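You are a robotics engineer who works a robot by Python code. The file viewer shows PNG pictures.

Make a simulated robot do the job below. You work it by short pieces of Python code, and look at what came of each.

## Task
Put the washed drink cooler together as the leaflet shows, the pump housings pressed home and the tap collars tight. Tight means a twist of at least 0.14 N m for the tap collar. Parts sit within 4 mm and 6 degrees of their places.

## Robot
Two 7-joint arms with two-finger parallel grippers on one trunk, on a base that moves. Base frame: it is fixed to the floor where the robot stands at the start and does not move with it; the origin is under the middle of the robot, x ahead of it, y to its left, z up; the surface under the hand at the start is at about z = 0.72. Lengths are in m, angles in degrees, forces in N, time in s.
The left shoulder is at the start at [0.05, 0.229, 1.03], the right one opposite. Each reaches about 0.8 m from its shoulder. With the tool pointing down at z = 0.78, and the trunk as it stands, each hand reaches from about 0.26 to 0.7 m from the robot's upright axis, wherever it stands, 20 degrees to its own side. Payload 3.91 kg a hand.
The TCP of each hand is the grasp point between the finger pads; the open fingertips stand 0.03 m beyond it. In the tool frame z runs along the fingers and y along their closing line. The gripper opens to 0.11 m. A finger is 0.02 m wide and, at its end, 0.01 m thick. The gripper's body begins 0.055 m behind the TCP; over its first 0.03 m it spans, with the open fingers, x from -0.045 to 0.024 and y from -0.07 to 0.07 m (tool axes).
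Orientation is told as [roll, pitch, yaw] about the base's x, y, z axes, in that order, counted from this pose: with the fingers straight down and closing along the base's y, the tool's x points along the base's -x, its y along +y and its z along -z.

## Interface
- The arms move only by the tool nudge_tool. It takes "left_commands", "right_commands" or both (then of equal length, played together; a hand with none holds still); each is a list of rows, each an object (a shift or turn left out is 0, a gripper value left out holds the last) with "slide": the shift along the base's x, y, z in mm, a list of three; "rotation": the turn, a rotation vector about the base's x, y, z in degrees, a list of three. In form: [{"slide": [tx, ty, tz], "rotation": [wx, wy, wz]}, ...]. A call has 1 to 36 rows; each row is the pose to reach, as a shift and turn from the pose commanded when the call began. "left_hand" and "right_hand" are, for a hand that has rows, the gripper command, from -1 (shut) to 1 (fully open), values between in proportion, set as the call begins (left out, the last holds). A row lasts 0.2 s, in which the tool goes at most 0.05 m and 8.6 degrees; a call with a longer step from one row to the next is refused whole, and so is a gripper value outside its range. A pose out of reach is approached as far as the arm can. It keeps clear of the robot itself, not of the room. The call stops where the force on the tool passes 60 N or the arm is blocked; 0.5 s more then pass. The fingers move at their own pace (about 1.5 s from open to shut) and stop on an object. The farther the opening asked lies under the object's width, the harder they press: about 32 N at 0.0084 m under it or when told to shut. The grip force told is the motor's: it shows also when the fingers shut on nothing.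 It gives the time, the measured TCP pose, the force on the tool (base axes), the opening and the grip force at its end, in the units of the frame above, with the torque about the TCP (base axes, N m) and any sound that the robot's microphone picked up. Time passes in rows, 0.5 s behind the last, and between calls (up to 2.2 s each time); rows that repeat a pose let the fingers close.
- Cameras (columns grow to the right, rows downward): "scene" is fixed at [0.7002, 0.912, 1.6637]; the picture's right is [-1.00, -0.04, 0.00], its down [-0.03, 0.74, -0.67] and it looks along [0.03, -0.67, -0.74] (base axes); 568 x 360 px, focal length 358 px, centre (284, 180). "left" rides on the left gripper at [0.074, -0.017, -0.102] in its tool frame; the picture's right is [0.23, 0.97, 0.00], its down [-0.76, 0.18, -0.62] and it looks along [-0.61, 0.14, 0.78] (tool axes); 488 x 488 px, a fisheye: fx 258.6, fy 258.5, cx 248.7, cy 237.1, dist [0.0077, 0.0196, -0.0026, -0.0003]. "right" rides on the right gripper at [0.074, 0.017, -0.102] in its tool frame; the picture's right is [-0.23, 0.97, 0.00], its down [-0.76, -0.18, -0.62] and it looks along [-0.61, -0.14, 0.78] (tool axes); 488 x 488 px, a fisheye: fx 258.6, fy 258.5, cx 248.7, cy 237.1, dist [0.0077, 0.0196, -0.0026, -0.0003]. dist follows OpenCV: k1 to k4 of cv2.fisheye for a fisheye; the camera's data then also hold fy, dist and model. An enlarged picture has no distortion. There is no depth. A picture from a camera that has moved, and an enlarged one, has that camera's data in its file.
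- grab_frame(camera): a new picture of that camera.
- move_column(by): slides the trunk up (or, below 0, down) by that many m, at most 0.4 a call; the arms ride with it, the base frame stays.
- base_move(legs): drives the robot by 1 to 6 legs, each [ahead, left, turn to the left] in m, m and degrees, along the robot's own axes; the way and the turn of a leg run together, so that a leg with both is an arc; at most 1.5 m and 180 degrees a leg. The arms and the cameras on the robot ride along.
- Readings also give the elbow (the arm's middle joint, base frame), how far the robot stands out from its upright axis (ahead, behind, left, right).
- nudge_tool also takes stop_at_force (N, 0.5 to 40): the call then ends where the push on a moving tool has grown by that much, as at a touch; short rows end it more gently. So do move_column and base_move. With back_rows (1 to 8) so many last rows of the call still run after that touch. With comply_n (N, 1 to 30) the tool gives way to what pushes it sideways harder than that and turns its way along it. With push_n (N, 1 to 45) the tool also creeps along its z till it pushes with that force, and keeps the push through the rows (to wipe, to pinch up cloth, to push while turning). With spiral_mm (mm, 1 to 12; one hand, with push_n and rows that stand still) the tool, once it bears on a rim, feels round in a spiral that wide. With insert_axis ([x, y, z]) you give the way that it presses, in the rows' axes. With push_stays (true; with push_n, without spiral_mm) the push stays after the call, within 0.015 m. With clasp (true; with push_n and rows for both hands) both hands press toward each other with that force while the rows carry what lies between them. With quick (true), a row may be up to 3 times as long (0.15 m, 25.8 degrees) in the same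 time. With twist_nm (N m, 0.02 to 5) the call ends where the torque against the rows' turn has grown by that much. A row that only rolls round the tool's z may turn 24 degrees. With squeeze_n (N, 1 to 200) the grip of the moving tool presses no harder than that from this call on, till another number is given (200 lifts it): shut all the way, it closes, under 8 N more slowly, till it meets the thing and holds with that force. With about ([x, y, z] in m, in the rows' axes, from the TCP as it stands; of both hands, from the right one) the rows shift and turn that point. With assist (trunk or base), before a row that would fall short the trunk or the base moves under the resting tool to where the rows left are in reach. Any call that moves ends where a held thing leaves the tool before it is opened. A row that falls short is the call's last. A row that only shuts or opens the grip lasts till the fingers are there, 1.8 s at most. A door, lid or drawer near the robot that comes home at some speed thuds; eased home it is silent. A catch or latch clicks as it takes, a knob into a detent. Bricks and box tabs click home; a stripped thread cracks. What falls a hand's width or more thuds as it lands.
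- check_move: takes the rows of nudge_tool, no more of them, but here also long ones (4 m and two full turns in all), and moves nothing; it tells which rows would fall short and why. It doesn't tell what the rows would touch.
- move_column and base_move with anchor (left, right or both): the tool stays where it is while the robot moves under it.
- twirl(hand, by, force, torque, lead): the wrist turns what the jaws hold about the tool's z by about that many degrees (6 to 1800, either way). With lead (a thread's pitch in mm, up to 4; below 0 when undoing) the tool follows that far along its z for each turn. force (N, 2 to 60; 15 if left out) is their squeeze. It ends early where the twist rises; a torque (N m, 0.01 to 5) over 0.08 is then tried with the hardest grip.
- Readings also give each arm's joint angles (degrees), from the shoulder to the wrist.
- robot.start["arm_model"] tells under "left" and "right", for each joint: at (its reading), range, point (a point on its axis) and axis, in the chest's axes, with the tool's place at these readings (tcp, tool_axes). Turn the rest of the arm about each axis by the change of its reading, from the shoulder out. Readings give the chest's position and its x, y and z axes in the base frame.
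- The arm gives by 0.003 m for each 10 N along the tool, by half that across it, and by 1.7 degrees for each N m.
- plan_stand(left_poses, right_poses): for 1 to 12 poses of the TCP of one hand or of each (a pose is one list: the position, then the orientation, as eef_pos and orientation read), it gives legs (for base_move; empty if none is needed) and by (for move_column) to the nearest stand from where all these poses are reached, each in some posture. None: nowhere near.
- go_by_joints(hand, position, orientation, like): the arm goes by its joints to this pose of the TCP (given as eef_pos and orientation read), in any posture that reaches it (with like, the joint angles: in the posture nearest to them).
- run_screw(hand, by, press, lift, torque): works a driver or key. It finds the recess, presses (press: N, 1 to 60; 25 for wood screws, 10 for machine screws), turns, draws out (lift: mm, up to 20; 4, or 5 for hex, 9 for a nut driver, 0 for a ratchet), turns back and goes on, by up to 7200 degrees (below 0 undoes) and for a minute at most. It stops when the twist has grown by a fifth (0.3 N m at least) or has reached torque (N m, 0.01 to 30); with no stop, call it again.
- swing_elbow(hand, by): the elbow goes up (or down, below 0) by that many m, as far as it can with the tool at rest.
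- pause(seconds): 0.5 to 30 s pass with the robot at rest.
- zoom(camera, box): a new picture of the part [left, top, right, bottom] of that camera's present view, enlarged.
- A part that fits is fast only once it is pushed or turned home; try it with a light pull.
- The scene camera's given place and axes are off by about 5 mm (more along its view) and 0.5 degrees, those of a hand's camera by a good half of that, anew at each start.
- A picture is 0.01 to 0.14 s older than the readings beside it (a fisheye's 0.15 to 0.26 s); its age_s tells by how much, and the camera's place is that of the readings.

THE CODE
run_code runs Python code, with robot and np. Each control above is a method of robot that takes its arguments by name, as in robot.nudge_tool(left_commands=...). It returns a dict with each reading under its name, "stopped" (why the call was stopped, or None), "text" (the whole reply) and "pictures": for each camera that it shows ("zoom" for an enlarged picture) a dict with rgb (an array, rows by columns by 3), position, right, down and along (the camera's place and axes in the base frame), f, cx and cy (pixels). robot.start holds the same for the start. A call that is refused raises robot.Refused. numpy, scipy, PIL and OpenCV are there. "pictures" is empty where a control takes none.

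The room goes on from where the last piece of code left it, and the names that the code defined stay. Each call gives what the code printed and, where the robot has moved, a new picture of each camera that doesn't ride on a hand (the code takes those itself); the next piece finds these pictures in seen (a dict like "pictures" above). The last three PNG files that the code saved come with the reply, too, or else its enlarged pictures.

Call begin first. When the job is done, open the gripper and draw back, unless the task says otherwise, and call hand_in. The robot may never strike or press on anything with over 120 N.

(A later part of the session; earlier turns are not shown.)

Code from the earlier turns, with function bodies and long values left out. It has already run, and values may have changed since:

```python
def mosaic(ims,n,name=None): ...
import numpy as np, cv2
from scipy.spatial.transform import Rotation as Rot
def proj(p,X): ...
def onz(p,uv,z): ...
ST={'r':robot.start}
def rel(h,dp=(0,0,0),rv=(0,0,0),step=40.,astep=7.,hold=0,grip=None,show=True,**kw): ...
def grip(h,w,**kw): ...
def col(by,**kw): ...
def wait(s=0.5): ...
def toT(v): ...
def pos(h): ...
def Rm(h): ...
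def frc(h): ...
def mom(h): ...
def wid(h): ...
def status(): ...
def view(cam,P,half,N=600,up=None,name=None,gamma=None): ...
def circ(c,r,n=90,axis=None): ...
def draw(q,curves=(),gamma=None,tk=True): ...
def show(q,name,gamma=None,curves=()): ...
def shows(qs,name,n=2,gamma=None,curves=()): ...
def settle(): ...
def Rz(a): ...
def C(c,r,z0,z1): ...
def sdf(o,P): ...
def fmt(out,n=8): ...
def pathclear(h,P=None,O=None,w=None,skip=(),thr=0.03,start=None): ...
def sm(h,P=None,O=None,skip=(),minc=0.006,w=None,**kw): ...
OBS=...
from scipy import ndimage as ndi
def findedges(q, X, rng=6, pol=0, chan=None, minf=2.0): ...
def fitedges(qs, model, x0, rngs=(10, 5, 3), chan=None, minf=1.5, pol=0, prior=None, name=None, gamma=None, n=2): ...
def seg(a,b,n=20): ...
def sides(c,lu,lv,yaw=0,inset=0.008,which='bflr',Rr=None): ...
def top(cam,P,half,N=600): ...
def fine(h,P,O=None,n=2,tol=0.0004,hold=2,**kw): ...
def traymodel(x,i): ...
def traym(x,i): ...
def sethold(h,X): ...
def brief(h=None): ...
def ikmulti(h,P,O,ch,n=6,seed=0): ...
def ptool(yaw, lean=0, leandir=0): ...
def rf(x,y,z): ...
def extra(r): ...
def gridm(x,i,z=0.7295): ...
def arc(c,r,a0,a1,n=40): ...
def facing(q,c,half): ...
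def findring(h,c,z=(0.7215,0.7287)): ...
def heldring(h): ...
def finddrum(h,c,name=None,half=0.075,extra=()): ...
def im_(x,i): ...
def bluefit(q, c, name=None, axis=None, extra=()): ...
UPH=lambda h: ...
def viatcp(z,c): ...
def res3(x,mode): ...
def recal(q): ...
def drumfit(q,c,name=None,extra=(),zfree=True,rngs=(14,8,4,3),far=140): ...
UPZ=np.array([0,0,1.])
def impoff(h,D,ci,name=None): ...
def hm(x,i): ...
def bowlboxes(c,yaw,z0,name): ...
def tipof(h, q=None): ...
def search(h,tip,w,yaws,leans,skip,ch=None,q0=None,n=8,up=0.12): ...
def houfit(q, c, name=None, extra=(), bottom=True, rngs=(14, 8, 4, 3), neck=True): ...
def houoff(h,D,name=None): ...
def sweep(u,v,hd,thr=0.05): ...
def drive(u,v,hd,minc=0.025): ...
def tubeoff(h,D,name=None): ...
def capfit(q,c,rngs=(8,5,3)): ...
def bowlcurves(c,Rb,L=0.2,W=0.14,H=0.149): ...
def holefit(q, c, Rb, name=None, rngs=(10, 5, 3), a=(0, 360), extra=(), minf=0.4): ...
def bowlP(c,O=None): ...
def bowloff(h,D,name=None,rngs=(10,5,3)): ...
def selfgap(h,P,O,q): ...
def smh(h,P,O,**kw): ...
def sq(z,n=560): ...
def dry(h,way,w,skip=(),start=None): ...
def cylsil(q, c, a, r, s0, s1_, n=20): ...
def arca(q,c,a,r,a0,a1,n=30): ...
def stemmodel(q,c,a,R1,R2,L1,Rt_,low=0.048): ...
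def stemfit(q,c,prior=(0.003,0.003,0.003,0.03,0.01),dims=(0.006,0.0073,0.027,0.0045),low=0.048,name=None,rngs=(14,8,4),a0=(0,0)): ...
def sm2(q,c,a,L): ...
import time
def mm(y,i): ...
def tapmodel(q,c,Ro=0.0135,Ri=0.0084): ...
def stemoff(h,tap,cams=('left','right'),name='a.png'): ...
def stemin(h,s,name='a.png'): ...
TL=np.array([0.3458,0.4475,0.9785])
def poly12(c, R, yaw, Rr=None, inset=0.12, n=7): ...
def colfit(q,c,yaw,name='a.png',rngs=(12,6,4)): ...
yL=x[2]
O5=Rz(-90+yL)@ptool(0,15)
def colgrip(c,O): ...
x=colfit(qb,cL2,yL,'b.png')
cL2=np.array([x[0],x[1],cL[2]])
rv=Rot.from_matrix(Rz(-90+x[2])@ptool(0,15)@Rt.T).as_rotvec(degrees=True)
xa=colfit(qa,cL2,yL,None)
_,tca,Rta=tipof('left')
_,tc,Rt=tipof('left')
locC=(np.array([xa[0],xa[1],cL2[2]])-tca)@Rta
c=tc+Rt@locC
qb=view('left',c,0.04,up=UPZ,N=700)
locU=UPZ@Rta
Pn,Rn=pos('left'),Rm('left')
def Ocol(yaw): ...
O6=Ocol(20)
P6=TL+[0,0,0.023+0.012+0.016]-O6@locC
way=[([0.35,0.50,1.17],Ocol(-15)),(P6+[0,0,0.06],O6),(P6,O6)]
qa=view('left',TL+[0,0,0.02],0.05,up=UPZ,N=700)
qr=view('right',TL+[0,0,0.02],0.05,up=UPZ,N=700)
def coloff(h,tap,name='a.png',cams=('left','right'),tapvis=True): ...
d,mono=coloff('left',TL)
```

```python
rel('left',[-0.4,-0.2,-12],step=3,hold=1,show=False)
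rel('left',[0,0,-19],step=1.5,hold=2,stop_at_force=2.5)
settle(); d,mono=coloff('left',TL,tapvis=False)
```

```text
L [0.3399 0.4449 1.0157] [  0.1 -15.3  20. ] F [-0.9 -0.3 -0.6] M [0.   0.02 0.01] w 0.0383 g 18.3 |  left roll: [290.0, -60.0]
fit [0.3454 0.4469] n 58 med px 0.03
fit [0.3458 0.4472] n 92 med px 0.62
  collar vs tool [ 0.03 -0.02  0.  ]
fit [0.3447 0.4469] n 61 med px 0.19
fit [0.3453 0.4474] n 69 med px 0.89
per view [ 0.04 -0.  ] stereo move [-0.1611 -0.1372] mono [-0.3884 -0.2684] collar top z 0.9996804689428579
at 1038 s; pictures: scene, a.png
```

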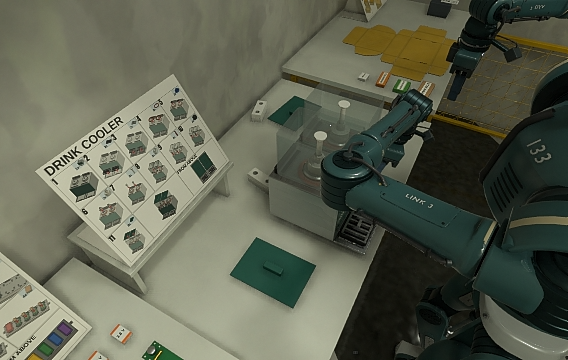

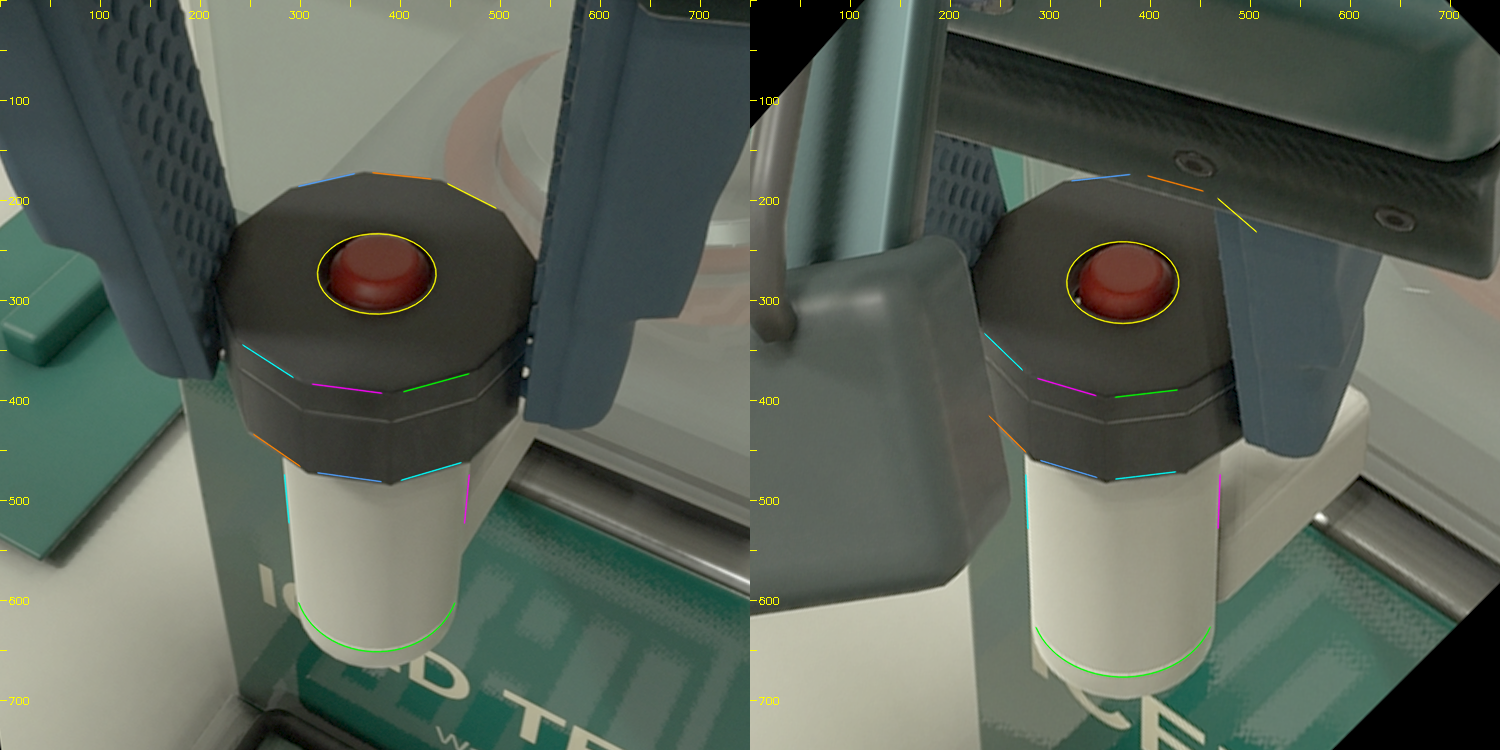

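```python
def meanF(h,s=1.0):
    r=wait(s); return frc(h),mom(h)
F0,M0=meanF('left',2.0); print(F0,M0); print(ST['r']['text'])
rel('left',[-0.2,-0.15,-1],step=1,hold=1,show=False)
rel('left',[0,0,-17],step=0.6,hold=2,stop_at_force=2.2)
settle(); print(meanF('left',1.5))
d,mono=coloff('left',TL,tapvis=False)
```

```text
[1.208  0.0286 0.1   ] [ 0.009   0.0044 -0.02  ]
t: 1040.0
left_eef_pos: [0.4997, 0.2527, 1.0158]
left_orientation: [0.1, -15.3, -5.8]
left_contact_force: [1.1, -0.5, 0.1]
left_mean force: [0.01, -0.1, -0.14]
left_moment: [0.01, 0.0, -0.02]
left_gripper_width: 0.0383
left_grip_force: 18.1
left_joint angles: [81.8, -5.9, -95.4, 90.4, 69.0, -93.8, 122.2]
left_elbow: [0.6165, 0.5057, 1.2233]
right_eef_pos: [0.3127, 0.1295, 1.1731]
right_orientation: [-0.2, 0.0, -31.1]
right_contact_force: [-0.1, -0.8, -0.1]
right_mean force: [-0.05, -0.05, 0.2]
right_moment: [0.0, 0.01, -0.03]
right_gripper_width: 0.025
right_grip_force: 0.1
right_joint angles: [-22.7, 101.1, 41.3, 136.8, -69.7, 94.9, -126.1]
right_elbow: [0.0291, 0.0328, 1.3311]
trunk travel left (down, up): [-0.494, 0.009]
robot x, y, heading: [0.2269, 0.5333, -30.7]
stands out: [0.414, 0.295, 0.295, 0.598]
chest position: [0.2232, 0.5329, 1.271]
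chest axes: [[0.8585, -0.5129, 0.0], [0.5129, 0.8585, 0.0], [0.0, 0.0, 1.0]]
stops so far: 1
L [0.3407 0.4443 1.0056] [  0.1 -15.3  20. ] F [0.  0.2 0.4] M [ 0.02 -0.01 -0.01] w 0.0383 g 17.7 | STOP stopped in row 19 (left hand): touch left roll: [290.0, -60.0]
(array([-0.2087,  1.1209,  0.2   ]), array([-0.0729, -0.1019,  0.02  ]))
fit [0.3458 0.4465] n 50 med px 0.27
fit [0.3458 0.4465] n 80 med px 0.71
  collar vs tool [ 0.06 -0.08  0.  ]
fit [0.3449 0.447 ] n 48 med px 0.25
fit [0.3448 0.4472] n 72 med px 0.66
per view [0.   0.21] stereo move [0.9167 0.5264] mono [-0.0388 -0.0276] collar top z 0.9899516995931961
at 1047 s; pictures: scene, a.png
```

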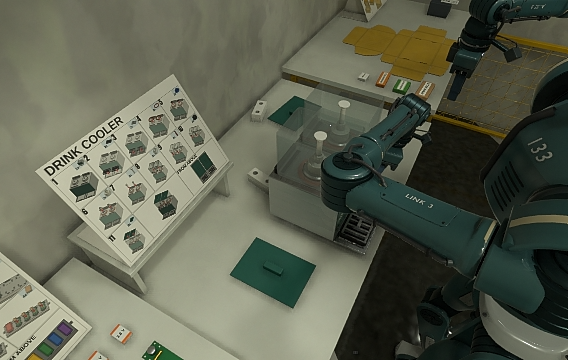

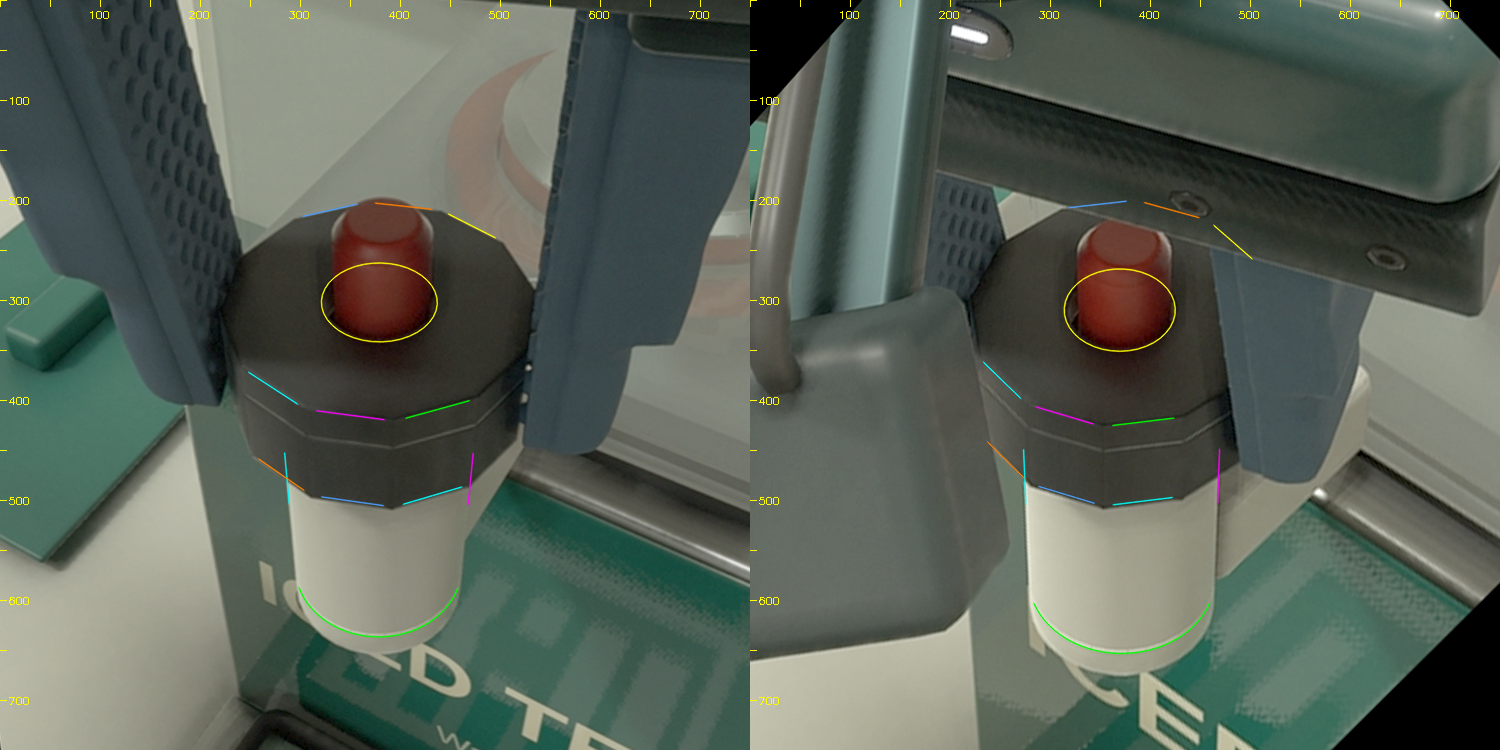

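```python
def FM(h,n=4,s=0.5,show=True):
    Fs=[];Ms=[]
    for i in range(n):
        r=wait(s); Fs.append(toT(r[h+'_mean force'])); Ms.append(mom(h))
    F=np.mean(Fs,0); M=np.mean(Ms,0); off=Rm(h)@locC
    Ma=M-np.cross(off,F)
    if show: print('  F',np.round(F,2),'M about collar',np.round(Ma,3))
    return F,Ma
FM('left')
rel('left',[0,0,-0.8],hold=1,show=False); FM('left')
ab=Rm('left')@locC
rel('left',[0,0,-0.25],[0,0,-25],astep=3,hold=2,about=ab,twist_nm=0.12)
FM('left')
settle(); qa=view('left',TL+[0,0,0.0],0.045,up=UPZ,N=700); qr=view('right',TL+[0,0,0.0],0.045,up=UPZ,N=700); shows([qa,qr],'a.png',2,0.6)
```

```text
F [-0.58  0.36 -0.04] M about collar [-0.197 -0.119 -0.008]
  F [-0.13  0.94  2.42] M about collar [-0.252 -0.085  0.015]
L [0.3406 0.4469 1.0051] [  0.1 -14.7  -4.8] F [-0.3  0.2  3.4] M [-0.16 -0.04  0.01] w 0.0383 g 17.8 |  left roll: [270.0, -100.0]
  F [-0.68  0.22  2.76] M about collar [-0.201 -0.073  0.014]
at 1057 s; pictures: scene, a.png
```

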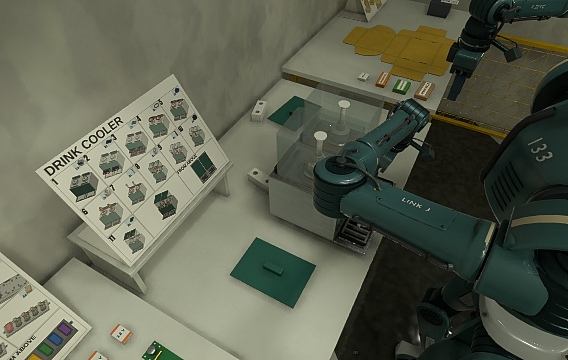

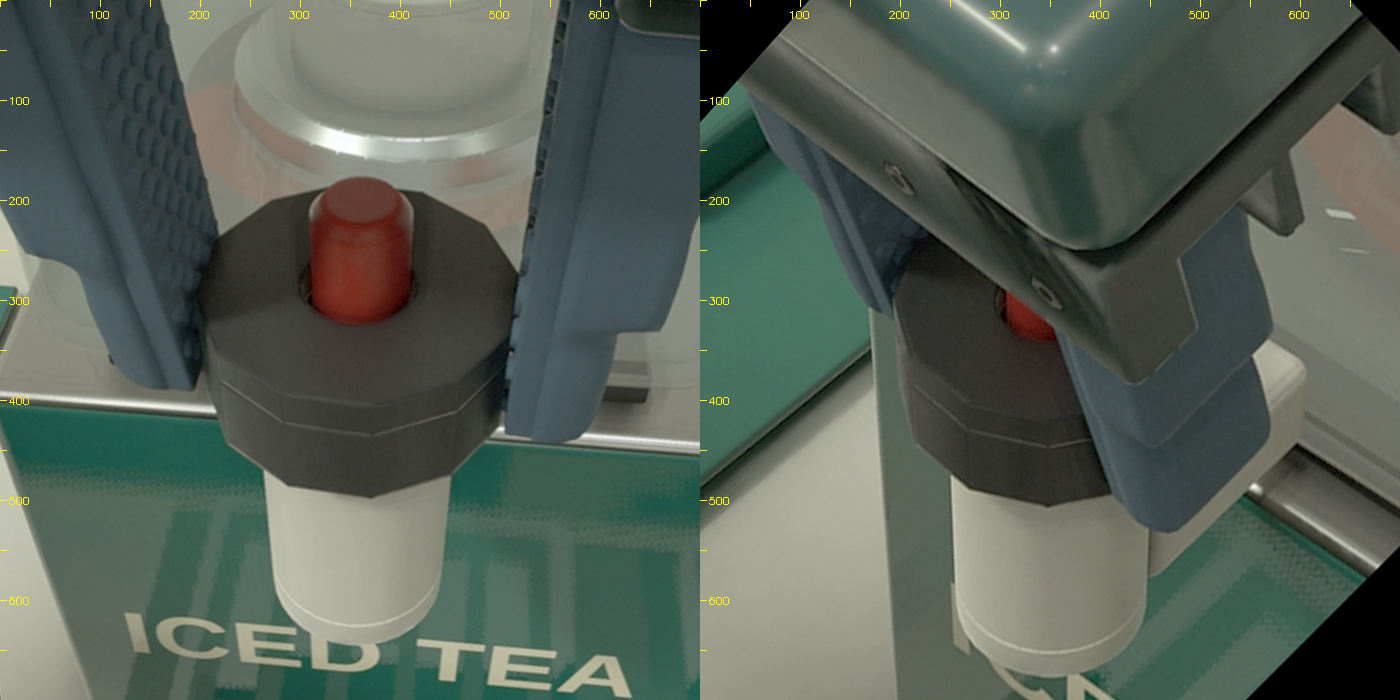

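```python
def hyaw(h): 
    R_=Rm(h); return np.degrees(np.arctan2(-R_[0,1],R_[1,1]))
def ease(h,F,Ma,fz=1.5):
    dp=np.array([0.15*F[0],0.15*F[1],0.35*(F[2]-fz)]); rv=np.array([1.7*Ma[0],1.7*Ma[1],0])
    rel(h,np.clip(dp,-1.2,1.2),np.clip(rv,-0.8,0.8),hold=1,about=Rm(h)@locC,show=False)
def protr(h,tap,name=None):
    # height of the collar's top, from one picture: tap seam and stem top against the collar's edges
    _,tc,Rt=tipof(h); c=tc+Rt@locC; yaw=np.degrees(np.arctan2(Rt[1,1],Rt[0,1]))%30
    q=view(h,tap+[0,0,-0.008],0.045,up=UPZ,N=750)
    def tm(y,i):
        p=np.array([y[0],y[1],tap[2]])
        return cylsil(q,p,-UPZ,0.0134,0.028,0.042,20)+[arca(q,p-[0,0,0.046],UPZ,0.0134,-70,70,30)]
    t=fitedges([q],tm,c[:2],rngs=(8,4,3),minf=0.4)
    def cm(y,i):
        p=np.array([t[0],t[1],y[0]]); P12=poly12(p,0.0199,y[1]); dcam=q['position']-p; dcam[2]=0; dcam/=np.linalg.norm(dcam)
        nrm=[Rz(yaw+30*k)@[1,0,0] for k in range(12)]
        return [P12[k] for k in range(12) if nrm[k]@dcam>0.6]+[P12[k]-[0,0,0.0157] for k in range(12) if nrm[k]@dcam>0.6]
    s=fitedges([q],cm,[c[2],yaw],rngs=(10,5,3),minf=0.3)
    if name: show(q,name,0.6,tm(t,0)+cm(s,0))
    print('  collar top z %.4f yaw vs hand %.1f  tap-hand mm'%(s[0],s[1]-yaw),np.round((np.r_[t,s[0]]-c)*1000,2)); return np.r_[t,s[0]]-c,s[1]-yaw,s[0]
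F,Ma=FM('left',2); ease('left',F,Ma,2.0); FM('left',2)
rel('left',[0,0,-0.25],[0,0,-30],astep=4,hold=2,about=Rm('left')@locC,twist_nm=0.12); F,Ma=FM('left',3)
settle(); protr('left',TL)
ease('left',F,Ma,0.3)
grip('left',0.047)
rel('left',[0,0,0],[0,0,60],astep=6,hold=2,about=Rm('left')@locC,stop_at_force=4)
settle(); protr('left',TL,'a.png'); print(hyaw('left'))
```

```text
F [-0.37  0.24  2.76] M about collar [-0.182 -0.033  0.004]
  F [-0.62 -0.68  2.99] M about collar [-0.003  0.027  0.024]
L [0.3409 0.4505 1.0063] [ -0.1 -15.2 -34.8] F [ 0.1 -1.1  0.4] M [ 0.16 -0.   -0.01] w 0.0383 g 18.6 |  left roll: [250.0, -140.0]
  F [ 0.39 -0.6   0.19] M about collar [ 0.17   0.029 -0.035]
fit [0.3457 0.4463] n 64 med px 0.31
fit [ 0.9896 25.8492] n 25 med px 0.37
  collar top z 0.9896 yaw vs hand 0.6  tap-hand mm [ 0.18 -0.3  -0.45]
L [0.3411 0.4506 1.0064] [ -0.1 -15.1 -34.8] F [-1.1 -0.2  0. ] M [0. 0. 0.] w 0.0472 g 0.0 |  left roll: [240.0, -140.0]
L [0.342  0.4439 1.0047] [ -0.1 -15.   25.3] F [ 0.7 -0.2  0.4] M [ 0.03 -0.01  0.02] w 0.0472 g 0.1 |  left roll: [300.0, -60.0]
fit [0.3466 0.4455] n 59 med px 0.15
fit [ 0.989  24.4521] n 43 med px 1.01
  collar top z 0.9890 yaw vs hand -0.7  tap-hand mm [-0.29 -1.22  0.08]
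25.174118070969904
at 1068 s; pictures: scene, a.png
```

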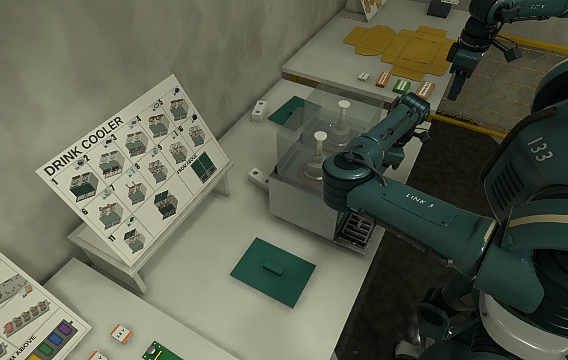

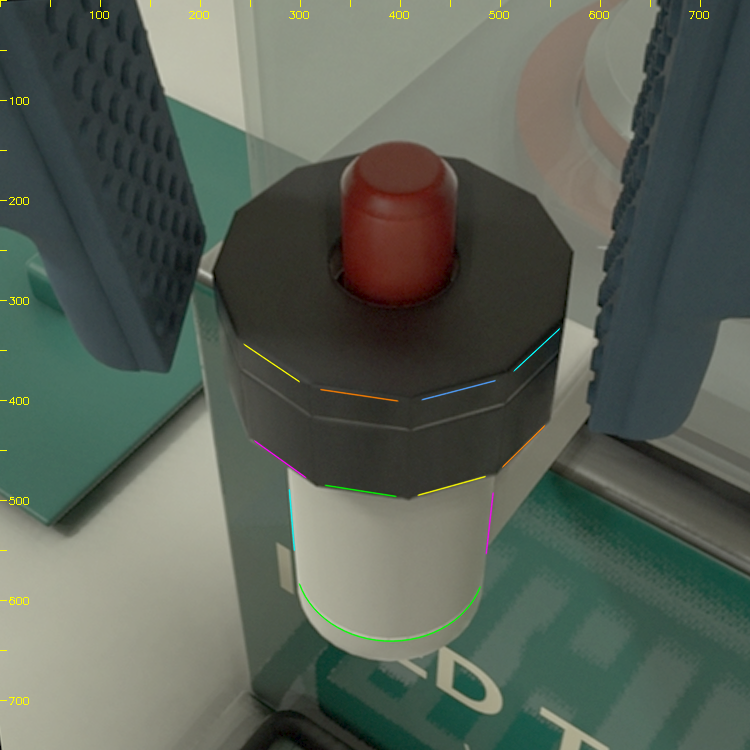

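```python
import io,contextlib
def quiet(f,*a,**k):
    with contextlib.redirect_stdout(io.StringIO()): return f(*a,**k)
TURN={'tot':55.}
def regrip(h,tap,y0,sq=20):
    settle(); e,dy,z=quiet(protr,h,tap,'a.png')
    if np.abs(e).max()>0.003 or abs(dy)>6: raise RuntimeError('odd measure %s %s'%(e,dy))
    O=Ocol(hyaw(h)+dy); rv=Rot.from_matrix(O@Rm(h).T).as_rotvec(degrees=True); rv[:2]*=0.5
    rel(h,e*1000*[0.9,0.9,0.7],rv,hold=1,about=Rm(h)@locC,show=False)
    quiet(grip,h,0.0,squeeze_n=sq)
    F,Ma=FM(h,2,show=False)
    print('top z %.4f off'%z,np.round(e*1000,1),'dyaw %.1f'%dy,'w',wid(h),'F',np.round(F,1),'M',np.round(Ma,2))
    ease(h,F,Ma,1.0)
def stroke(h,tap,y0=25,by=60,tw=0.10,dz=-0.45):
    regrip(h,tap,y0); a0=hyaw(h)
    r=rel(h,[0,0,dz],[0,0,-by],astep=4,hold=1,about=Rm(h)@locC,twist_nm=tw,show=False); stp=r.get('stopped'); ex=extra(r)
    F,Ma=FM(h,3,show=False); TURN['tot']+=a0-hyaw(h)
    print('   turned %.1f total %.0f'%(a0-hyaw(h),TURN['tot']),'F',np.round(F,1),'M',np.round(Ma,3),stp,[x for x in ex if 'roll' not in x])
    return stp,F,Ma
def back(h,y0=25):
    quiet(grip,h,0.047)
    by=round((y0-hyaw(h))/30)*30
    r=rel(h,[0,0,0],[0,0,by],astep=6,hold=2,about=Rm(h)@locC,stop_at_force=4,show=False)
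    if r.get('stopped'): raise RuntimeError(r['stopped'])
for i in range(3):
    stp,F,Ma=stroke('left',TL)
    if stp or Ma[2]>0.08: break
    back('left')
```

```text
top z 0.9887 off [ 0.1 -1.  -0.2] dyaw -2.6 w 0.0385 F [-0.1  0.2  0.1] M [ 0.   -0.01 -0.  ]
   turned 59.9 total 115 F [ 0.1 -0.7  3. ] M [ 0.092 -0.051  0.02 ] None []
top z 0.9886 off [-0.2  0.3  0.8] dyaw 0.8 w 0.0384 F [ 0.1  0.1 -0. ] M [-0.02  0.    0.04]
   turned 60.1 total 175 F [ 0.3 -0.2  2.5] M [ 0.022  0.05  -0.003] None []
top z 0.9883 off [-0.7  0.1  0.6] dyaw 1.1 w 0.0383 F [-0.   0.3  0.1] M [0.03 0.   0.02]
   turned 59.8 total 235 F [-0.1 -0.3  0. ] M [ 0.017 -0.019  0.019] None []
at 1102 s; pictures: scene, a.png
```

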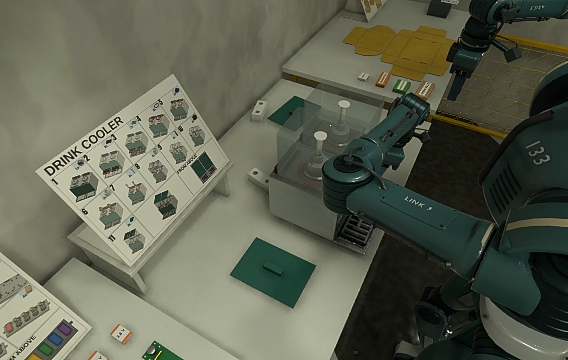

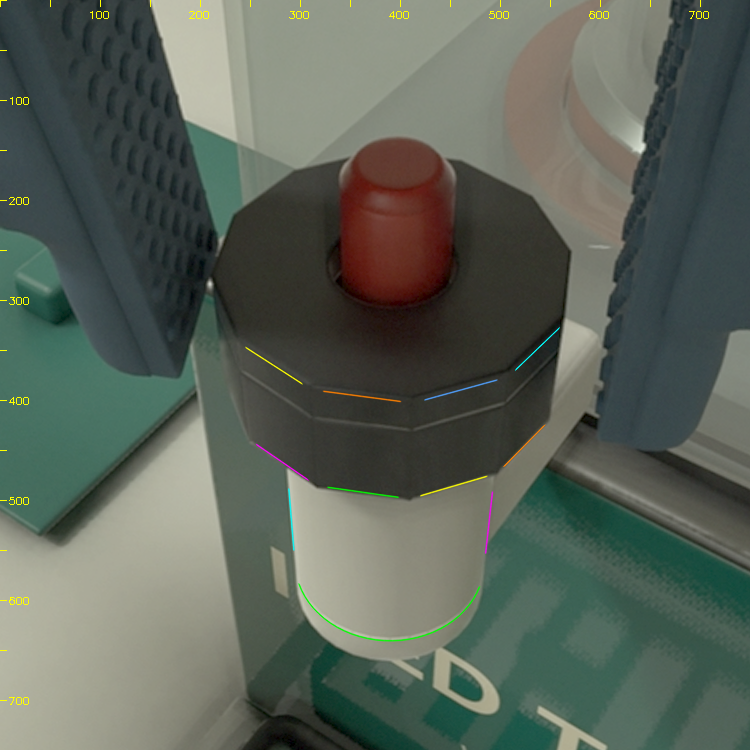

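```python
t0=time.time()
for i in range(5):
    stp,F,Ma=stroke('left',TL,dz=-0.35)
    if stp or Ma[2]>0.08: break
    back('left')
print(time.time()-t0)
```

```text
top z 0.9878 off [ 0.  -1.   1.1] dyaw -0.5 w 0.0381 F [-0.1  0.1 -0.2] M [ 0.01 -0.02 -0.02]
   turned 59.9 total 295 F [-0.  -0.2  0.1] M [ 0.017 -0.005  0.004] None []
top z 0.9875 off [-0.4 -0.6  1.3] dyaw -0.3 w 0.0383 F [ 0.2 -0.   0.3] M [-0.   -0.01 -0.01]
   turned 59.8 total 355 F [-0.1 -0.  -0.1] M [ 0.003  0.007 -0.023] None []
top z 0.9870 off [-0.5  0.1 -0.2] dyaw 1.1 w 0.0381 F [0.2 0.2 0.2] M [-0.01  0.03 -0.  ]
   turned 59.6 total 414 F [-0.1  0.1 -0.2] M [-0.008 -0.028  0.007] None []
top z 0.9872 off [-0.4  0.1  0.6] dyaw -5.8 w 0.0388 F [0.2 0.2 0.3] M [0.02 0.02 0.03]
   turned 59.6 total 474 F [0.  0.  0.2] M [-0.01   0.015  0.013] None []
top z 0.9868 off [-0.6 -0.2  0.5] dyaw 0.8 w 0.0387 F [0.3 0.  0. ] M [-0.01 -0.02  0.02]
   turned 59.7 total 533 F [ 2.6  0.5 -0. ] M [-0.049  0.104  0.029] None []
129.68809819221497
at 1161 s; pictures: scene, a.png
```

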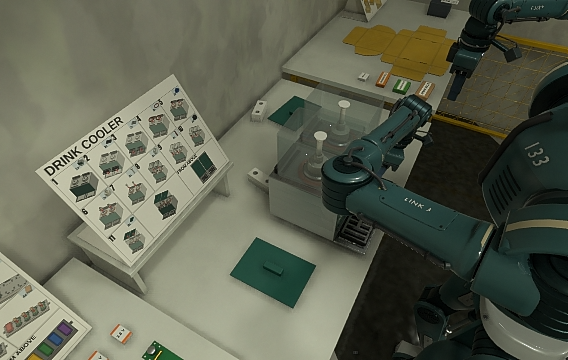

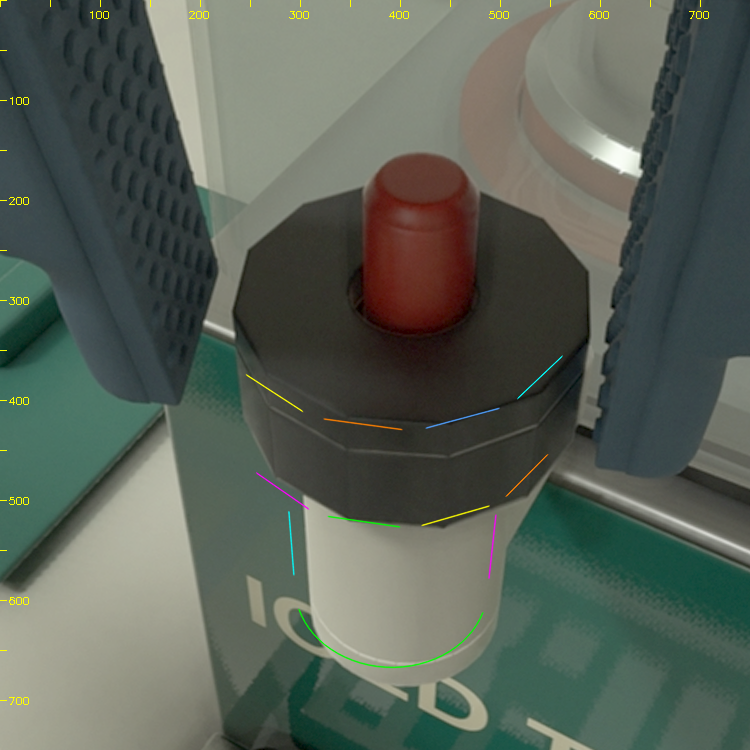

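```python
def edgescore(q,curves):
    g=cv2.GaussianBlur(q['rgb'].astype(np.float32).mean(2),(0,0),1.2); gy,gx=np.gradient(g); s=[]
    for X in curves:
        uv=proj(q,X); t=uv[-1]-uv[0]; t/=np.linalg.norm(t); n=np.array([t[1],-t[0]])
        v=ndi.map_coordinates(gx,[uv[:,1],uv[:,0]],order=1)*n[0]+ndi.map_coordinates(gy,[uv[:,1],uv[:,0]],order=1)*n[1]
        s.append(np.mean(np.sqrt(np.abs(v))))
    return np.mean(s)
def protr(h,tap,name=None):
    _,tc,Rt=tipof(h); c=tc+Rt@locC; yaw=hyaw(h)
    q=view(h,tap+[0,0,-0.008],0.045,up=UPZ,N=750); e=q['right'].copy(); e[2]=0; e/=np.linalg.norm(e); f=np.cross(UPZ,e)
    im=q['rgb'].astype(float); m=(im[...,0]>1.5*im[...,1]+6)&(im[...,0]>1.5*im[...,2]+6)
    lab,n=ndi.label(m); k=1+np.argmax(ndi.sum(m,lab,range(1,n+1))); ys,xs=np.nonzero(lab==k)
    p0=onz(q,np.array([xs[ys<ys.min()+60].mean(),ys.min()*1.0]),1.0012)-f*0.0044
    def tm(y,i):
        p=np.array([y[0],y[1],tap[2]])
        return cylsil(q,p,-UPZ,0.0134,0.030,0.044,20)+[arca(q,p-[0,0,0.046],UPZ,0.0134,-70,70,30)]
    t=fitedges([q],tm,p0[:2],rngs=(13,6,3),minf=0.4)
    def cm(y,i,ks=None):
        p=np.array([t[0],t[1],y[0]]); P12=poly12(p,0.0199,y[1]); dcam=q['position']-p; dcam[2]=0; dcam/=np.linalg.norm(dcam)
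        nrm=[Rz((y[1] if ks is None else ks)+30*k)@[1,0,0]@dcam for k in range(12)]
        return [P12[k] for k in range(12) if -0.75<nrm[k]<-0.2]+[P12[k]-[0,0,0.0157] for k in range(12) if nrm[k]>0.45]+[P12[k] for k in range(12) if nrm[k]>0.6]
    best=max((edgescore(q,cm([z,yaw+dy],0)),z,yaw+dy) for z in np.arange(0.9825,0.9912,0.0004) for dy in np.arange(-15,15,3))
    s=fitedges([q],lambda y,i:cm(y,i,best[2]),best[1:],rngs=(4,3),minf=0.3)
    if name: show(q,name,0.6,tm(t,0)+cm(s,0,best[2]))
    dy=(s[1]-yaw+15)%30-15
    print('  collar top z %.4f yaw vs hand %.1f  tap-hand mm'%(s[0],dy),np.round((np.r_[t,s[0]]-c)*1000,2),'tap',t); return np.r_[t,s[0]]-c,dy,s[0]
settle(); print(hyaw('left'),protr('left',TL,'a.png')); brief('left')
```

```text
fit [0.3456 0.4435] n 55 med px 0.18
fit [ 0.9869 23.6073] n 40 med px 1.14
  collar top z 0.9869 yaw vs hand 3.7  tap-hand mm [ 1.77 -1.26  0.34] tap [0.3456 0.4435]
19.900000000000002 (array([ 0.0018, -0.0013,  0.0003]), np.float64(3.707300810509956), np.float64(0.9868574307849762))
L [0.3384 0.4428 1.0027] [  0.  -15.1  19.9] F [ 0.8 -0.4  0.2] M [0.04 0.01 0.01] w 0.0467 g 0.0 |
at 1161 s; pictures: scene, a.png
```

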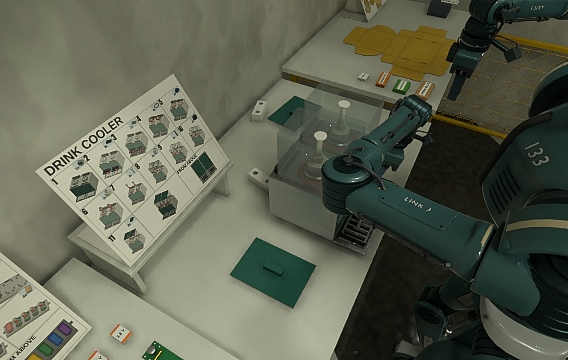

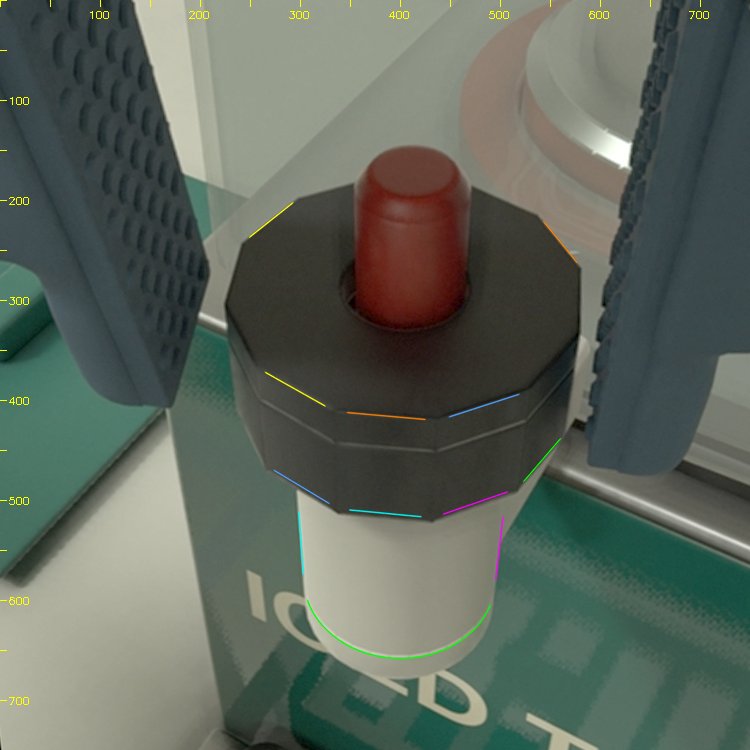

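```python
def regrip(h,tap,y0,sq=20,home=True):
    settle(); e,dy,z=quiet(protr,h,tap,'a.png')
    if np.abs(e).max()>0.004 or abs(dy)>8: raise RuntimeError('odd measure %s %s'%(e,dy))
    _,tc,Rt=tipof(h); tp=tc+Rt@locC+e
    O=Ocol(hyaw(h)+dy*0.8); rv=Rot.from_matrix(O@Rm(h).T).as_rotvec(degrees=True); rv[:2]*=0.5
    rel(h,e*1000*[0.9,0.9,0.7],rv,hold=1,about=Rm(h)@locC,show=False)
    quiet(grip,h,0.0,squeeze_n=sq)
    F,Ma=FM(h,1,show=False)
    print('top z %.4f tap'%z,tp[:2],'off',np.round(e*1000,1),'dyaw %.1f yaw %.1f'%(dy,hyaw(h)),'w',wid(h),'F',np.round(F,1),'M',np.round(Ma,2))
    dv=(tap[1]-tp[1])*1000
    if home and abs(dv)>1.2:
        rel(h,[0,np.clip(dv,-3,3),0],step=0.5,hold=1,stop_at_force=4,show=False); F,Ma=FM(h,1,show=False); print('   eased back %.1f'%dv,np.round(F,1),np.round(Ma,2))
    if np.abs(F).max()>1.2 or np.abs(Ma[:2]).max()>0.08: ease(h,F,Ma,0.5)
TL[1]=0.4470
for i in range(4):
    stp,F,Ma=stroke('left',TL,dz=-0.35)
    if stp or Ma[2]>0.08: break
    back('left')
```

```text
top z 0.9869 tap [0.3455 0.4435] off [ 1.7 -1.3  0.4] dyaw 4.5 yaw 23.3 w 0.0382 F [0.2 0.1 0.2] M [-0.01  0.04  0.01]
   eased back 3.5 [ 1.5 -0.9  0.2] [ 0.    0.01 -0.07]
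   turned 59.8 total 593 F [-0.2 -0.6 -0.2] M [-0.002  0.005  0.   ] None []
top z 0.9861 tap [0.3448 0.445 ] off [-0.2 -0.7 -0.2] dyaw 0.7 yaw 24.3 w 0.0385 F [ 0.1 -0.3 -0.3] M [ 0.   -0.01 -0.03]
   eased back 2.0 [ 1.2 -1.1  0.2] [-0.03 -0.01 -0.01]
   turned 60.0 total 653 F [-0.4 -0.  -0.1] M [ 0.027 -0.009 -0.005] None []
top z 0.9861 tap [0.345  0.4469] off [ 0.3 -1.3  0.1] dyaw -0.1 yaw 23.8 w 0.0381 F [-0.1  0.2 -0.1] M [-0.   -0.02 -0.  ]
   turned 59.6 total 713 F [-0.3 -0.4  0.2] M [ 0.047 -0.017  0.006] None []
top z 0.9855 tap [0.3441 0.4456] off [-0.7 -0.5 -0. ] dyaw 0.2 yaw 24.1 w 0.0382 F [ 0.1  0.1 -0. ] M [-0.02 -0.04 -0.01]
   eased back 1.4 [-1.4 -0.8 -0.2] [-0.02 -0.02 -0.03]
   turned 59.7 total 773 F [0.5 0.1 0.6] M [ 0.031  0.015 -0.012] None []
at 1210 s; pictures: scene, a.png
```

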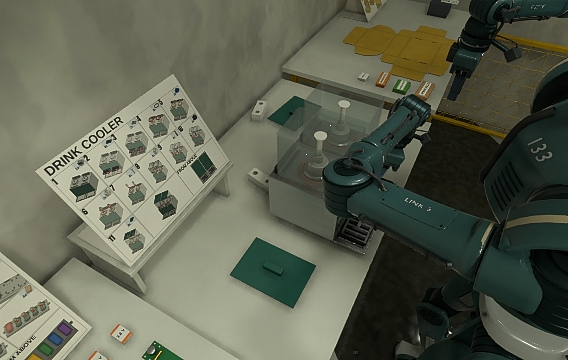

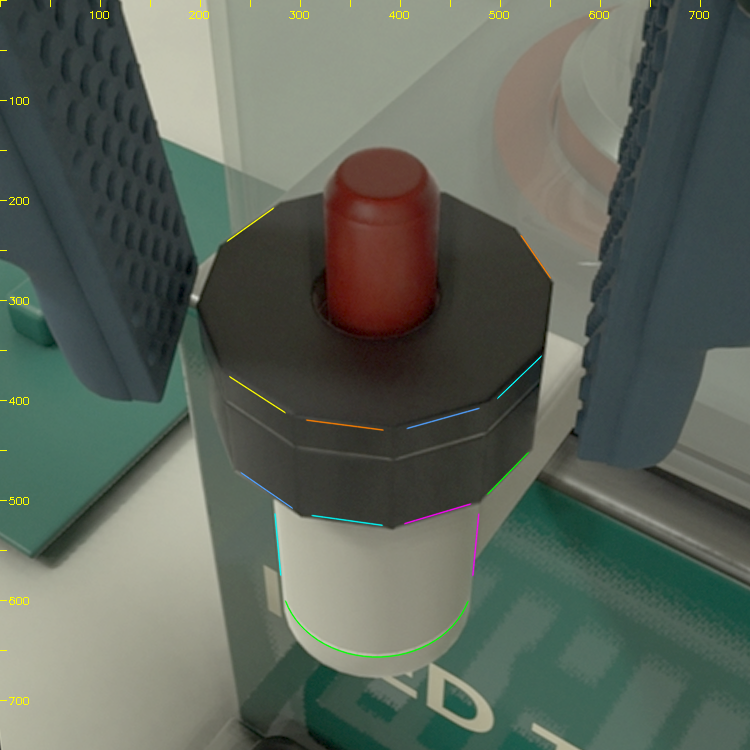

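```python
for i in range(7):
    stp,F,Ma=stroke('left',TL,dz=-0.35)
    if stp or Ma[2]>0.07: break
    back('left')
```

```text
top z 0.9851 tap [0.345  0.4463] off [-0.4 -0.6  0.4] dyaw 0.5 yaw 24.7 w 0.0381 F [0.3 0.  0.2] M [-0.02 -0.   -0.03]
   turned 60.0 total 833 F [-0.1 -0.3 -0. ] M [ 0.013 -0.042 -0.015] None []
top z 0.9851 tap [0.3453 0.4463] off [ 0.8 -1.2 -0.3] dyaw -0.8 yaw 23.9 w 0.0382 F [ 0.3  0.1 -0.2] M [-0.01  0.01 -0.01]
   turned 59.8 total 892 F [-0.1  0.3 -0.1] M [ 0.001  0.001 -0.008] None []
top z 0.9841 tap [0.3454 0.4448] off [-0.5 -0.9  0.2] dyaw 0.4 yaw 24.3 w 0.0382 F [ 0.4 -0.2  0.4] M [-0.03 -0.    0.  ]
   eased back 2.2 [-1.3 -0.8  0.3] [-0.01 -0.02 -0.03]
   turned 59.6 total 952 F [-0.2  0.2  0.1] M [-0.017 -0.013  0.01 ] None []
top z 0.9839 tap [0.3445 0.444 ] off [ 0.5 -1.4  0.7] dyaw 0.2 yaw 24.3 w 0.0383 F [ 0.2 -0.2  0.1] M [-0.    0.01 -0.04]
   eased back 3.0 [-0.8 -0.4  0. ] [ 0.05 -0.   -0.04]
   turned 60.0 total 1012 F [-0.1  0.   0. ] M [-0.019  0.004 -0.026] None []
top z 0.9841 tap [0.3441 0.4484] off [-0.1 -0.5 -0.2] dyaw 0.2 yaw 24.2 w 0.0383 F [ 0.3 -0.2 -0.1] M [-0.01  0.03 -0.01]
   eased back -1.4 [ 0.7  0.5 -0. ] [-0.03  0.    0.06]
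   turned 48.5 total 1060 F [ 0.4 -0.2 -0.2] M [-0.008  0.004 -0.14 ] stopped in row 13 (left hand): the torque grew by the amount asked; the commanded pose is now the measured one []
at 1266 s; pictures: scene, a.png
```

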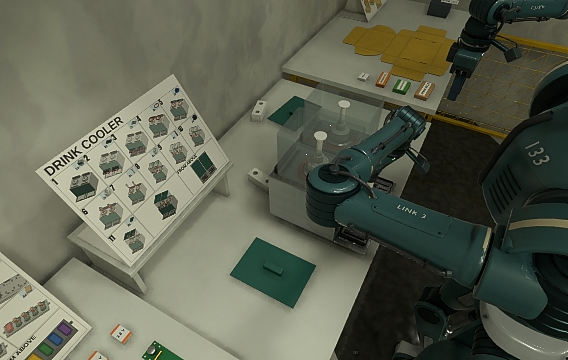

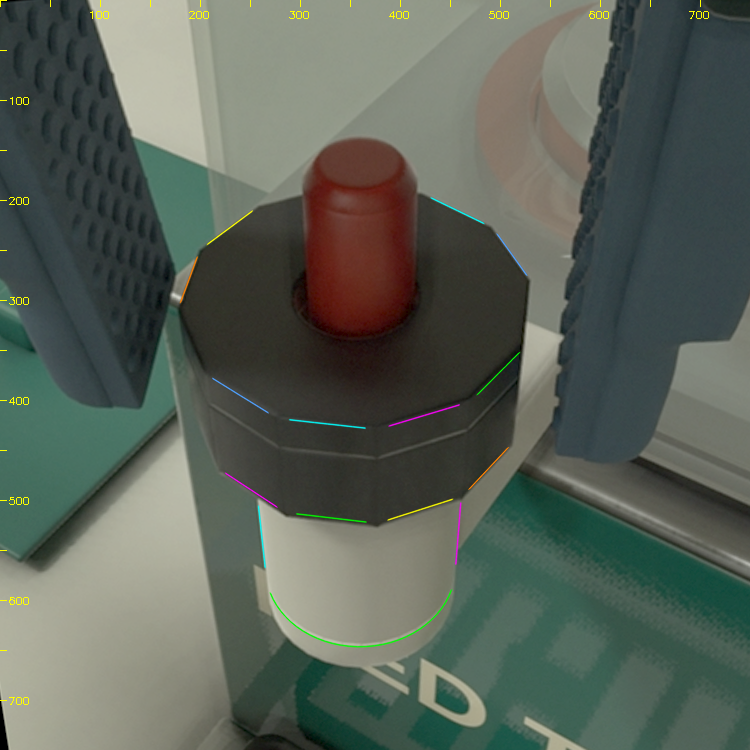

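```python
print(hyaw('left')); FM('left',4)
for i in range(14):
    r=rel('left',[0,0,0],[0,0,-0.6],astep=0.6,hold=2,about=Rm('left')@locC,show=False)
    ex=[x for x in extra(r) if 'roll' not in x]
    F,Ma=FM('left',3,show=False); print(round(hyaw('left'),1),'F',np.round(F,1),'M',np.round(Ma,3),'w',wid('left'),ex)
    if Ma[2]>0.21 or ex and any('crack' in e for e in ex) or hyaw('left')<-37: break
```

```text
-24.17327613719488
  F [ 0.15 -0.32  0.07] M about collar [ 0.016 -0.008 -0.126]
-24.6 F [-0.2  0.1  0.1] M [-0.012 -0.004  0.14 ] w 0.0383 []
-24.6 F [-0.3  0.1  0.5] M [ 0.01  -0.002  0.16 ] w 0.0383 []
-25.4 F [-0.1  0.2 -0.2] M [-0.01  -0.006  0.126] w 0.0383 []
-25.9 F [-0.2 -0.1 -0.1] M [-0.013  0.     0.158] w 0.0383 []
-26.6 F [-0.3 -0.   0.1] M [-0.005 -0.     0.158] w 0.0383 []
-27.4 F [-0.1  0.3  0.1] M [-0.002  0.     0.152] w 0.0383 []
-27.8 F [-0.3  0.3 -0.2] M [ 0.011 -0.001  0.189] w 0.0383 []
-28.5 F [-1.   1.7 -0.2] M [-0.018  0.006  0.184] w 0.0383 []
-29.2 F [2.  1.1 0.1] M [-0.005  0.069  0.212] w 0.0383 []
at 1288 s; pictures: scene
```

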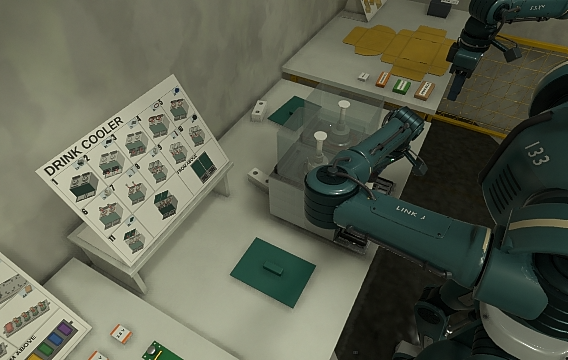

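```python
F,Ma=FM('left',6)
if Ma[2]<0.225:
    r=rel('left',[0.15*F[0]*0.5,0.15*F[1]*0.5,0],[0,0,-1.2],astep=0.6,hold=2,about=Rm('left')@locC)
    F,Ma=FM('left',8)
print(hyaw('left'))
grip('left',0.047)
settle(); protr('left',TL,'a.png')
q=view('scene',TL+[0.05,0,0],0.14,up=UPZ,N=700); show(q,'b.png',0.8)
```

```text
F [2.33 1.46 0.25] M about collar [-0.024  0.059  0.198]
L [0.3401 0.4505 0.9999] [  0.1 -15.5 -30.3] F [1.  0.9 0.3] M [ 0.04 -0.    0.23] w 0.0383 g 18.3 |  left roll: [250.0, -140.0]
  F [-0.04  0.34 -0.03] M about collar [ 0.003 -0.012  0.142]
-30.273276137194884
L [0.3401 0.4505 0.9999] [  0.1 -15.5 -30.3] F [ 0.2 -0.5  1.5] M [0.03 0.   0.  ] w 0.0474 g 0.1 |  left roll: [250.0, -140.0]
fit [0.3449 0.4473] n 68 med px 0.00
fit [  0.9838 -29.8346] n 58 med px 0.33
  collar top z 0.9838 yaw vs hand 0.4  tap-hand mm [-0.37  0.1  -0.12] tap [0.3449 0.4473]
at 1297 s; pictures: scene, a.png, b.png
```

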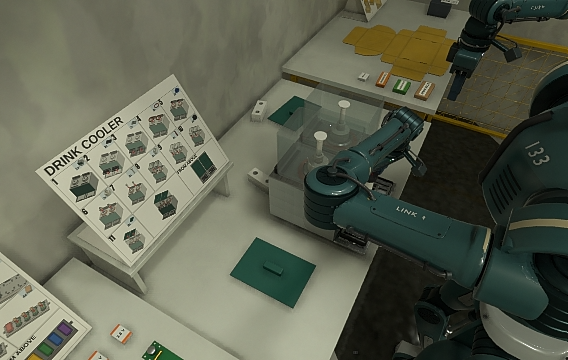

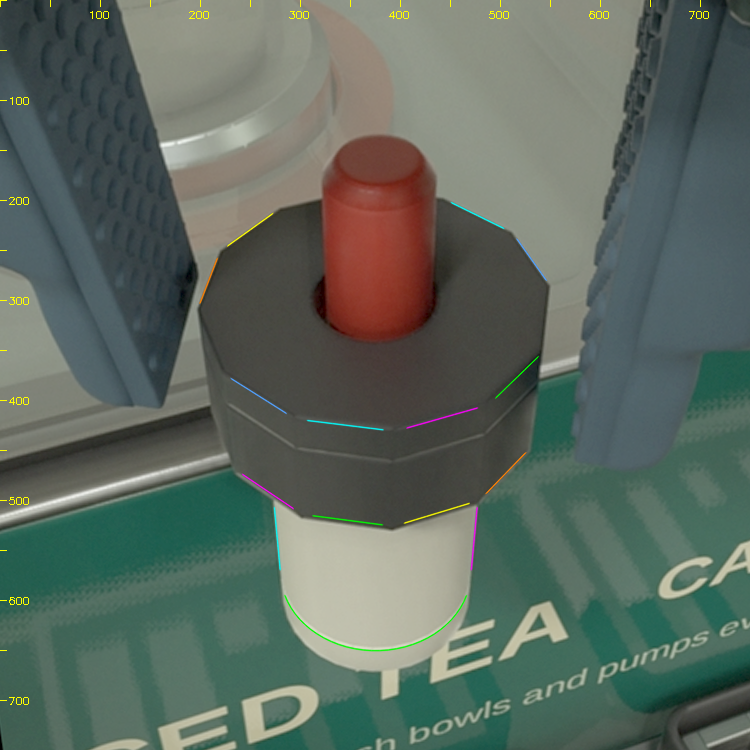

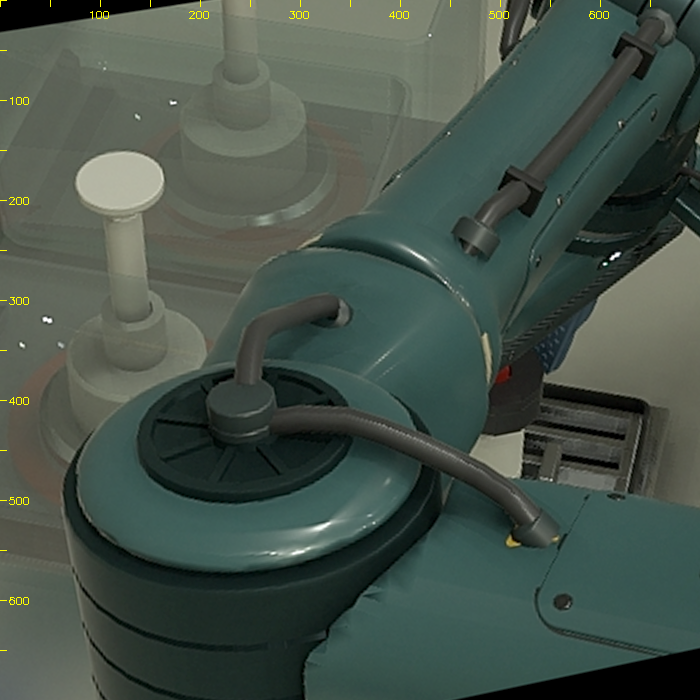

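```python
rel('left',[-0.3,0.1,0],hold=1,show=False)
quiet(grip,'left',0.0,squeeze_n=25); FM('left',3)
def tsteps(h,goal=0.25,n=8,da=0.7):
    hist=[]
    for i in range(n):
        r=rel(h,[0,0,0],[0,0,-da],astep=da,hold=0,about=Rm(h)@locC,show=False)
        ex=[x for x in extra(r) if 'roll' not in x]; F=frc(h); Ma=mom(h)-np.cross(Rm(h)@locC,F)
        F2,Ma2=FM(h,2,show=False); hist.append((Ma[2]+2*Ma2[2])/3)
        print(round(hyaw(h),1),'now %.3f'%Ma[2],'after 1 s',np.round(Ma2,3),'F',np.round(F2,1),ex)
        if ex or hyaw(h)<-38 or (len(hist)>1 and np.mean(hist[-2:])>goal) or hist[-1]>goal+0.04: break
tsteps('left',0.235)
```

```text
F [-0.1   0.2   0.11] M about collar [ 0.008  0.    -0.004]
-30.9 now 0.187 after 1 s [0.006 0.024 0.223] F [-0.3  0.5  0.1] []
-31.6 now 0.207 after 1 s [-0.021 -0.015  0.193] F [-0.2  0.5 -0.3] []
-32.1 now 0.188 after 1 s [-0.023 -0.002  0.21 ] F [ 0.2  0.8 -0.1] []
-32.9 now 0.213 after 1 s [0.013 0.024 0.216] F [ 0.   0.8 -0.2] []
-33.4 now 0.231 after 1 s [-0.01   0.042  0.259] F [2.  1.1 0.1] []
-34.4 now 0.255 after 1 s [-0.043  0.04   0.217] F [2.  1.5 0.3] []
at 1309 s; pictures: scene
```

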